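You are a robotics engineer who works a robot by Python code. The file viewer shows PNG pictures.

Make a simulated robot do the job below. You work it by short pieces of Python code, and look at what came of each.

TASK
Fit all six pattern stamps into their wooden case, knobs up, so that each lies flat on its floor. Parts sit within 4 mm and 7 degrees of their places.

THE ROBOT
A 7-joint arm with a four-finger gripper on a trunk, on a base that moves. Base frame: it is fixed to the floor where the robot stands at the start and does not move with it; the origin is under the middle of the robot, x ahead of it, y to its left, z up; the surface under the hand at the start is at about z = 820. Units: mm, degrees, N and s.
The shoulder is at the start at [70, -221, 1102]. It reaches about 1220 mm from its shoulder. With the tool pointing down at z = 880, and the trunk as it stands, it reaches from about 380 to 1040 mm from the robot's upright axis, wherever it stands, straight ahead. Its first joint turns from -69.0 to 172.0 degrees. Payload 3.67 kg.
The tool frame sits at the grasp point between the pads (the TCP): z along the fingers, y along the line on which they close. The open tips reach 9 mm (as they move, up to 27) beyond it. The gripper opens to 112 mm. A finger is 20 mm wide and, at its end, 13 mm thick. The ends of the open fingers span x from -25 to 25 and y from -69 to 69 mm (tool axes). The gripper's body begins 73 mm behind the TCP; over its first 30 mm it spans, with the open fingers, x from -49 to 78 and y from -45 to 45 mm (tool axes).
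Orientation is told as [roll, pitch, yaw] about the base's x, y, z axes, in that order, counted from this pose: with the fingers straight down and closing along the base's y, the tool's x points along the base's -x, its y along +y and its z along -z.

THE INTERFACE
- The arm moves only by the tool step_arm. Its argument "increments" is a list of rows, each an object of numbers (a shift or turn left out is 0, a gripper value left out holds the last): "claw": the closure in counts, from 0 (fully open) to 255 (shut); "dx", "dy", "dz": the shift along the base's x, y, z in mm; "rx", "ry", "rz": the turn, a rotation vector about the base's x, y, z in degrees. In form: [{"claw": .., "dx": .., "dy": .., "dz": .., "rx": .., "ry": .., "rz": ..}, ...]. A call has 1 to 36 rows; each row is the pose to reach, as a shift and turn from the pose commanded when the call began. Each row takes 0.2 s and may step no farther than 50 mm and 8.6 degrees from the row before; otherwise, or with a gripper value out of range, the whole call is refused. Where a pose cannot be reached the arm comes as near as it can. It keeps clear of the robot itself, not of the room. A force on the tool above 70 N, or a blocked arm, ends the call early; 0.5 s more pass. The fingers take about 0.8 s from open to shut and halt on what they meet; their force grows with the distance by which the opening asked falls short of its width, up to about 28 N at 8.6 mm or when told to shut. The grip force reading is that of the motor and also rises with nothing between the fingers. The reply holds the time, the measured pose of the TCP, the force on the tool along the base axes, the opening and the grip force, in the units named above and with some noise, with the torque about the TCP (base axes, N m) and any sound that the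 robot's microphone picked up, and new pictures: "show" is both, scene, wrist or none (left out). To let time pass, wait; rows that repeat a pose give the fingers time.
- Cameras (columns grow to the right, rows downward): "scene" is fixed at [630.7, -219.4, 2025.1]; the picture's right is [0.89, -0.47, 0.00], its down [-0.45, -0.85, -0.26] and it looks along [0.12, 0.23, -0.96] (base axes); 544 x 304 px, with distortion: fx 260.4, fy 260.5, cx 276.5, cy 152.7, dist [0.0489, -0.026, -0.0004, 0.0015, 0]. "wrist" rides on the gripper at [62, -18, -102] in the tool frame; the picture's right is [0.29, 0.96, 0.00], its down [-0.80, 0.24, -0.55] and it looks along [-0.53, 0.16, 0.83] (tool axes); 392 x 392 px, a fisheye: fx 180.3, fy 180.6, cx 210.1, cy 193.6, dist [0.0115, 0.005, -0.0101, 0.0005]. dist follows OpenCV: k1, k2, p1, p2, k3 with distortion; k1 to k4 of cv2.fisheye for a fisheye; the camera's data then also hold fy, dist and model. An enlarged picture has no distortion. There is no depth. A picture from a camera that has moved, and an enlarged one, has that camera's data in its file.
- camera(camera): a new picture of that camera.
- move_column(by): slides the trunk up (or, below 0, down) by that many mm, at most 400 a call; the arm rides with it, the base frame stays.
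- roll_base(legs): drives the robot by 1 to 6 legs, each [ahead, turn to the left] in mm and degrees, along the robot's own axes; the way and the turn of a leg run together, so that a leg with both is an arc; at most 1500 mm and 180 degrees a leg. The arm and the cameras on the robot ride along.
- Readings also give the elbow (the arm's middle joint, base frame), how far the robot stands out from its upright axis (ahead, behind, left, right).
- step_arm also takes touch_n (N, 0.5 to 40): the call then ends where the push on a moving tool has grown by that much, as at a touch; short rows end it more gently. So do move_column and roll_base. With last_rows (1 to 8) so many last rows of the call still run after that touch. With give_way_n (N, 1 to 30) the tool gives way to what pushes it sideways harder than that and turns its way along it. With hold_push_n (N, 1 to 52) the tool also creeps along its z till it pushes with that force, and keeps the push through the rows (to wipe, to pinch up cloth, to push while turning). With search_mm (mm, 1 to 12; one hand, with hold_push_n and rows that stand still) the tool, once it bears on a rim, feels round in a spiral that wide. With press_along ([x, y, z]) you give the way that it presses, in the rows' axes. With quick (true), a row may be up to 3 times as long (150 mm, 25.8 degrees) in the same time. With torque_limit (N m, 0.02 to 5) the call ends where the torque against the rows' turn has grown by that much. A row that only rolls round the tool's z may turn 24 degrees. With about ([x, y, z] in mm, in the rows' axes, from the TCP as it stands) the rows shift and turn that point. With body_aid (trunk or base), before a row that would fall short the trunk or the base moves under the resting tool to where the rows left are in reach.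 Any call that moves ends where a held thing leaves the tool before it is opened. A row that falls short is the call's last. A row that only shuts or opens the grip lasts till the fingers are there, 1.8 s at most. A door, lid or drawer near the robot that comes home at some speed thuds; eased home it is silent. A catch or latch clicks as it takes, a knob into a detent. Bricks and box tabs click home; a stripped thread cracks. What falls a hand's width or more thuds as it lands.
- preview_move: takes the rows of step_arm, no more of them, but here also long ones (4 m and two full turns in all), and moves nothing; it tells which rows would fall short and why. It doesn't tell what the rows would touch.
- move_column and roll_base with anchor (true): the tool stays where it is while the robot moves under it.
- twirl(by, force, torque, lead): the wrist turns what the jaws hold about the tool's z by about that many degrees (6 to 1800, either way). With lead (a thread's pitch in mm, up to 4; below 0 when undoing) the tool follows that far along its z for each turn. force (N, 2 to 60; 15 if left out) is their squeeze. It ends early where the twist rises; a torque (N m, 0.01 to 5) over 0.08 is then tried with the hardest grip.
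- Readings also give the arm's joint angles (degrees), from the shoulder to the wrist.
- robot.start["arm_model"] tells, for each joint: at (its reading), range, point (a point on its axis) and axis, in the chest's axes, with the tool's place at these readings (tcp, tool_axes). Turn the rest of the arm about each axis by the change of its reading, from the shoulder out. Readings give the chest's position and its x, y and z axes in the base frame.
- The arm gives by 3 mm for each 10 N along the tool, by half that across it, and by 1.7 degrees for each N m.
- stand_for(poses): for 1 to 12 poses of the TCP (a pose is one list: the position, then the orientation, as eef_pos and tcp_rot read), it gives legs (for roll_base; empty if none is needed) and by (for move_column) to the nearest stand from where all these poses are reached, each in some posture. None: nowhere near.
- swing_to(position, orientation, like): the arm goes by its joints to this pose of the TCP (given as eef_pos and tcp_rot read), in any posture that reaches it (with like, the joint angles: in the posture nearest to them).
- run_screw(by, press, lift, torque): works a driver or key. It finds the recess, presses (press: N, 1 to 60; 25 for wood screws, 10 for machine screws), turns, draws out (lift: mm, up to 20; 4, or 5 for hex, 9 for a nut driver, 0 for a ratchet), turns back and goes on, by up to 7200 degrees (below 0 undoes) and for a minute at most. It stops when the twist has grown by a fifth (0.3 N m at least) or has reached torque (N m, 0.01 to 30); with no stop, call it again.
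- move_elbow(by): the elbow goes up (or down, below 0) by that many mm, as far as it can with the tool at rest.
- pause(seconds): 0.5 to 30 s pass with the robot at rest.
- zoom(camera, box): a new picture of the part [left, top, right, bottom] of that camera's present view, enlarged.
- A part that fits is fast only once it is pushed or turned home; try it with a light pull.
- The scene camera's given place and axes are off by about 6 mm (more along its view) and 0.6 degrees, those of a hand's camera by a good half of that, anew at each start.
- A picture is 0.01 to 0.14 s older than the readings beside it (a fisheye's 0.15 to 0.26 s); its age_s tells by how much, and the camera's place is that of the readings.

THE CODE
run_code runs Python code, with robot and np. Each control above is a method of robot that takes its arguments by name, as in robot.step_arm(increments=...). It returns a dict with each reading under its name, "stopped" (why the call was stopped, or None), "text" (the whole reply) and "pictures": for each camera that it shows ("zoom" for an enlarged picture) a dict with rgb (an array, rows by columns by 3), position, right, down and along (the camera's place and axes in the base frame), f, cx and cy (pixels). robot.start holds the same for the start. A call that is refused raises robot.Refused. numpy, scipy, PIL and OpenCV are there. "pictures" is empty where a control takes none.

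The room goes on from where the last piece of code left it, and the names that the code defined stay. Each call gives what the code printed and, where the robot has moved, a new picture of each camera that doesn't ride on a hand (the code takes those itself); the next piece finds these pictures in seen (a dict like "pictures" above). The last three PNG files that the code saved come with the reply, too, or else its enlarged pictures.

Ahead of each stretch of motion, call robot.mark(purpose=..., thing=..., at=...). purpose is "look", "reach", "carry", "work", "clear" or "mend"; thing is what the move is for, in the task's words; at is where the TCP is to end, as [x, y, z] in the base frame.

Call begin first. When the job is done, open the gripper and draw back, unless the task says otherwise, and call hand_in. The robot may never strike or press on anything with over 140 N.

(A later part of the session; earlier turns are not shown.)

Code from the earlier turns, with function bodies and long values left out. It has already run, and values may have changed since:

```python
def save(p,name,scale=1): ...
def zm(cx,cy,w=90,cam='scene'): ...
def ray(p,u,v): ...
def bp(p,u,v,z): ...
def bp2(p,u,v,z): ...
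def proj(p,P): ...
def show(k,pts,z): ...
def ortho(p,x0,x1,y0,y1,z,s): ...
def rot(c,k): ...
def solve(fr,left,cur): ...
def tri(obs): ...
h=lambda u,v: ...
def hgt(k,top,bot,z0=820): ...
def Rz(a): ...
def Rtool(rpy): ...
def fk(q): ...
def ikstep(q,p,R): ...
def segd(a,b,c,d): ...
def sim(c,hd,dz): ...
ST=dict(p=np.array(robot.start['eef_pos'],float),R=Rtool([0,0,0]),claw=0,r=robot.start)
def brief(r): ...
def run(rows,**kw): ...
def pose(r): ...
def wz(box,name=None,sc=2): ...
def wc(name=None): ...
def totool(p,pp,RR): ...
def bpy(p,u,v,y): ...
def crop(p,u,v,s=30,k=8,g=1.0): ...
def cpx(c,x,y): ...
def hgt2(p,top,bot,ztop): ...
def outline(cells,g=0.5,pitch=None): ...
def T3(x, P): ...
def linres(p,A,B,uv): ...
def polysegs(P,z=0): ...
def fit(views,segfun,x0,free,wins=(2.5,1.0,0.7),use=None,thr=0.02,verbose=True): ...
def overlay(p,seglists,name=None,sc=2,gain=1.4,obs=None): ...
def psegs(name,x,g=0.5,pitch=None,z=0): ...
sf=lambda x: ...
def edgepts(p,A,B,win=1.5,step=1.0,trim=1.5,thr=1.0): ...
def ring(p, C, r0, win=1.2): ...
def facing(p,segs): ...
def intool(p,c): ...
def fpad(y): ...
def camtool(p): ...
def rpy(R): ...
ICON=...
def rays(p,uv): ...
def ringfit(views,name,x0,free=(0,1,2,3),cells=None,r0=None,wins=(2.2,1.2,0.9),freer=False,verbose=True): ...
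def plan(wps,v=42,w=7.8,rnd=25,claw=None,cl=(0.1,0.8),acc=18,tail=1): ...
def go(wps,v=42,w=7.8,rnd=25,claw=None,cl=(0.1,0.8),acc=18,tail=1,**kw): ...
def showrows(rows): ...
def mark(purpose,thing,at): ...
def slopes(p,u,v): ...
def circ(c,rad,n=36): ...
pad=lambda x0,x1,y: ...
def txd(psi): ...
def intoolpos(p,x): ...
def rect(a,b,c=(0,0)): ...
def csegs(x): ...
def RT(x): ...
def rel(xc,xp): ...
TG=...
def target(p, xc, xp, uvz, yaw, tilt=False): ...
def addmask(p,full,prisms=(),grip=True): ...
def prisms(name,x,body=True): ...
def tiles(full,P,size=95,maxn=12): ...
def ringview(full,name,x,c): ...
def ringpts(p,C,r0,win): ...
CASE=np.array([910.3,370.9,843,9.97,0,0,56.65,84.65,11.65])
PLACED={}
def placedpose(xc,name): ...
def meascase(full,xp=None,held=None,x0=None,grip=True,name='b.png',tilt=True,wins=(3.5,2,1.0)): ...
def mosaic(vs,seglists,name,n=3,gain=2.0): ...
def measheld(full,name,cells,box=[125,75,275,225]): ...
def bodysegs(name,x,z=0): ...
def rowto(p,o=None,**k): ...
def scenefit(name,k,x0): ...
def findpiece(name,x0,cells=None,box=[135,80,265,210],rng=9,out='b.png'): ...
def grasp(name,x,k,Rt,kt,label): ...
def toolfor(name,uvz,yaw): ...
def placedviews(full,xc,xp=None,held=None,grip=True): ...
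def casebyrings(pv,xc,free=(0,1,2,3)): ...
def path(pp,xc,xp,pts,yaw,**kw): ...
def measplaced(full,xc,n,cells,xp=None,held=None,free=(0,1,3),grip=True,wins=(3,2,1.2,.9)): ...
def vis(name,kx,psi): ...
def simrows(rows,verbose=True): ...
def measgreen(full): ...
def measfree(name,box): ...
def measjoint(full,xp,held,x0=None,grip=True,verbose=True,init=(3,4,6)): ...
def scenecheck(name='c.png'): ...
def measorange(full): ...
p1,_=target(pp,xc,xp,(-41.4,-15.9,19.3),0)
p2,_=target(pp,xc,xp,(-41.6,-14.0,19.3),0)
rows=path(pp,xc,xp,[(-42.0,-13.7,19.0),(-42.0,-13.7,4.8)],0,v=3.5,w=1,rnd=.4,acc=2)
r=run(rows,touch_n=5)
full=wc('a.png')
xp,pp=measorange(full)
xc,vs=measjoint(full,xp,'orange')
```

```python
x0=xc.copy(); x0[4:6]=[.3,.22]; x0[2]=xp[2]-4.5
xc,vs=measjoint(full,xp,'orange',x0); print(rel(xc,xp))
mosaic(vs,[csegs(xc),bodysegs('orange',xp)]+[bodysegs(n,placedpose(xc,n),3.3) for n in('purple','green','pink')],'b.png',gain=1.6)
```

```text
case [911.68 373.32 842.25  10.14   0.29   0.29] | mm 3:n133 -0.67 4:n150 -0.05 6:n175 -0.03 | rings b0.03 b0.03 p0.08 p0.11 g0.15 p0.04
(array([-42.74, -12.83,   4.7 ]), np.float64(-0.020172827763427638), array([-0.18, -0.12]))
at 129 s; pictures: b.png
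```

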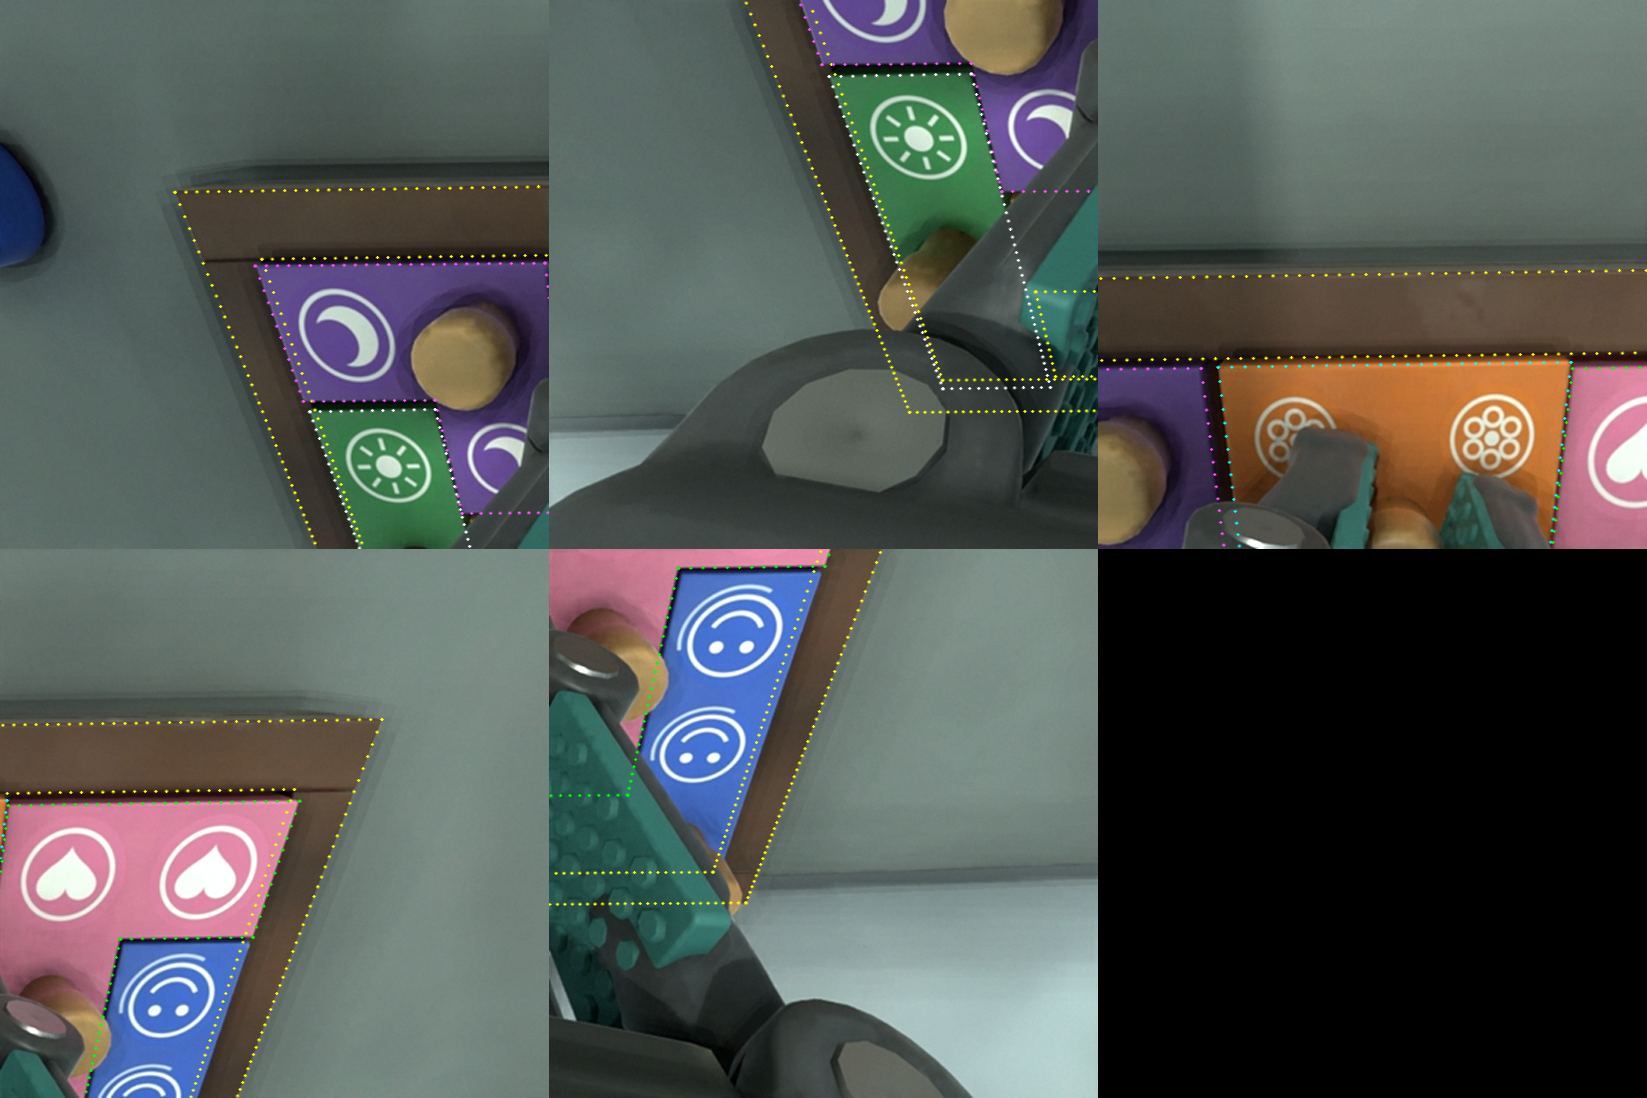

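```python
p0=ST['p'].copy(); o0=rpy(ST['R'])
mark('clear','orange pattern stamp',[875,425,1010])
r=run([dict(claw=210,dz=-.3),dict(claw=197,dz=.8)])
p0=ST['p'].copy()
rows=plan([(p0+[-.5,0,42],o0),((875,425,1010),(0,0,0))],v=34,rnd=8,acc=10,tail=1,claw=0,cl=(0.42,0.95)); showrows(rows)
```

```text
t 130.2 pos [896.4, 366.3, 876.3] rot [-0.1, 0.4, -7.4] F [0.4, -0.6, -0.2] T [0.0, 0.02, 0.0] w 24.8 g 0.0 | stop None
   q [114.2, -7.9, -9.1, 95.8, 32.9, -22.2, 13.2] elb [694.6, 326.4, 1530.9] cmd [897.58 368.24 876.49]
[898. 368. 881.] d 955 s 172 yaw -7 197
[897. 368. 893.] d 955 s 172 yaw -7 197
[897. 369. 914.] d 954 s 173 yaw -7 197
[892. 380. 938.] d 952 s 185 yaw -6 197
[887. 395. 961.] d 950 s 200 yaw -4 167
[881. 409. 984.] d 947 s 215 yaw -2 130
[878. 418. 999.] d 946 s 225 yaw -1 93
[ 876.  423. 1007.] d 945 s 230 yaw -0 56
[ 875.  425. 1010.] d 945 s 232 yaw -0 19
[ 875.  425. 1010.] d 945 s 232 yaw 0 0
at 130 s; pictures: scene
```

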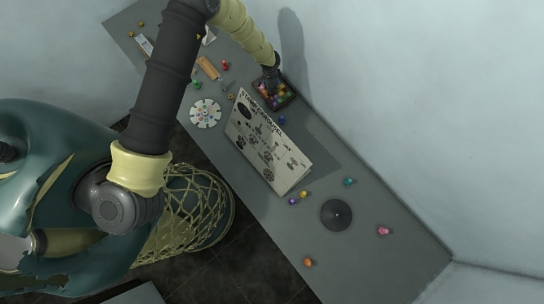

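```python
r=run(rows)
PLACED['orange']=(-42.7,-12.9,0)
p,xs_,out=scenecheck('c.png')
full=wc(); q=wz([130,85,270,225],'a.png')
x0=CASE.copy(); x0[:6]=xc[:6]
xf,_=fit([q],csegs,x0,[0,1,2,3],wins=(5,3,1.5),use=[[4,5,6,7]],verbose=False)
for n in PLACED:
    try:
        xx=placedpose(xf,n); xx[2]+=3.35; uv=proj(full,T3(xx,[0,0,0]))[0]; v=wz([float(uv[0]-40),float(uv[1]-40),float(uv[0]+40),float(uv[1]+40)])
        xx=ringfit([v],n,xx,free=(0,1,3),wins=(2,1.2),verbose=False); xx=ringfit([v],n,xx,free=range(6) if len(ICON[n])>2 else (0,1,2,3),wins=(.9,),verbose=False)
        u,y,t=rel(xf,xx); print(n,'uvz',u,'yaw %.2f'%y,'tilt',t,'nominal',TG[n])
    except Exception as e: print(n,e)
sc=robot.camera(camera='scene')['pictures']['scene']
a=robot.zoom(camera='scene',box=[110,0,420,285])['pictures']['zoom']; save(a,'b.png',2)
```

```text
t 132.5 pos [874.1, 423.8, 1009.4] rot [0.3, -0.2, 0.0] F [0.2, 0.0, -0.1] T [0.03, 0.02, 0.0] w 111.8 g 0.2 | stop None
   q [126.9, -13.9, -7.4, 99.8, 29.4, -30.2, 14.1] elb [612.0, 338.4, 1626.7] cmd [ 875.  425. 1010.]
case [920.93 368.03 839.5    9.98]
   blue [42.96 70.68] 179.92 was [ 42.85  70.9  180.  ]
   pink [-13.52  42.87] 179.95 was [-13.58  42.88 180.1 ]
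   yellow [ 14.82 -13.85] -90.03 was [ 14.8 -13.7 -90. ]
   green [ 14.68 -70.29] 0.43 was [ 14.73 -70.06   0.4 ]
   purple [-42.33 -42.98] -90.28 was [-42.4  -42.85 -90.2 ]
   orange [-42.75 -12.55] -0.08 was [-42.7 -12.9   0. ]
blue uvz [43.51 71.53  1.24] yaw -179.70 tilt [-0.05 -0.  ] nominal ((42, 70), 180)
pink uvz [-12.47  43.32   0.96] yaw -179.67 tilt [-0.14 -0.01] nominal ((-14, 42), 180)
yellow uvz [ 16.02 -13.03   0.89] yaw -89.73 tilt [-0.08 -0.04] nominal ((14, -14), -90)
green uvz [ 28.95 -46.09   0.2 ] yaw -55.71 tilt [-0.  0.] nominal ((14, -70), 0)
purple uvz [-40.77 -42.7    0.41] yaw -89.84 tilt [-0.  0.] nominal ((-42, -42), -90)
orange uvz [-41.17 -12.38   0.04] yaw 0.22 tilt [-0.13 -0.03] nominal ((-42, -14), 0)
at 133 s; pictures: scene, c.png, a.png, b.png
```

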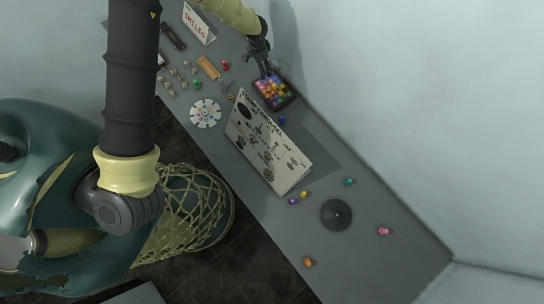

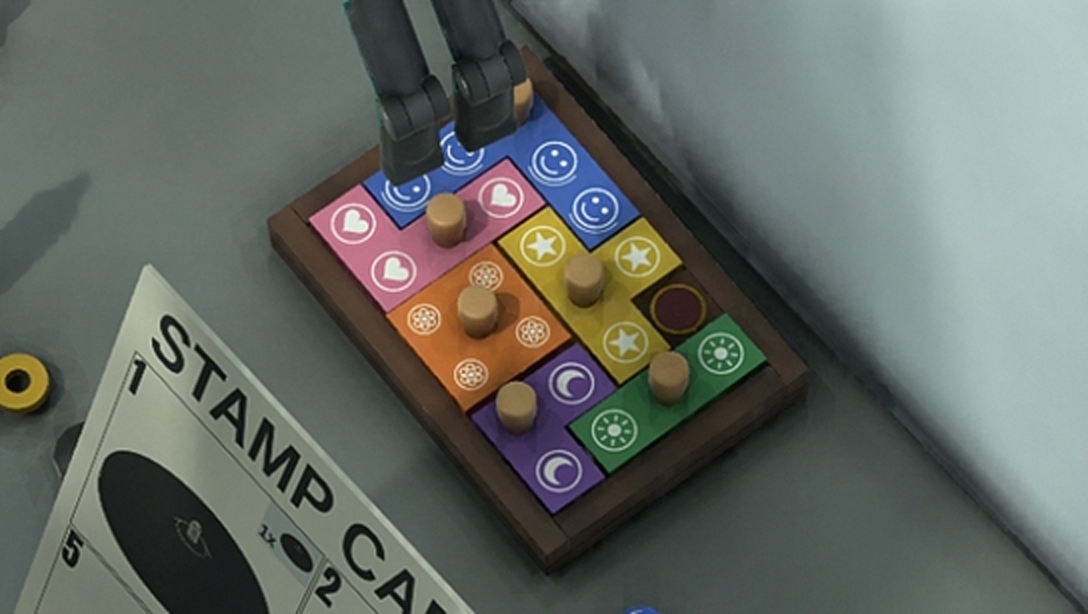

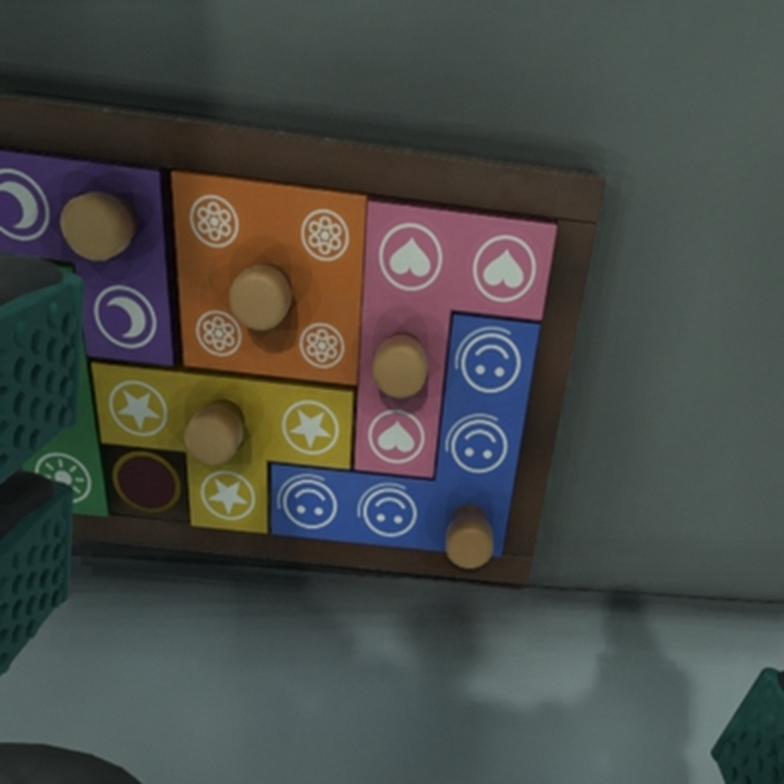

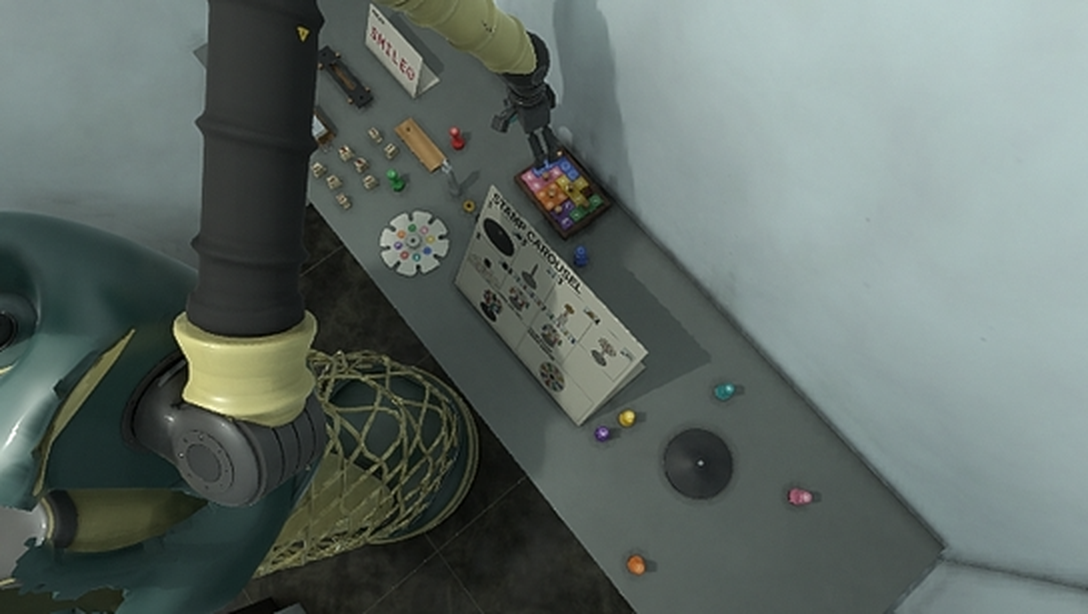

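Request:
hand_in()

```text
Handed in.
```

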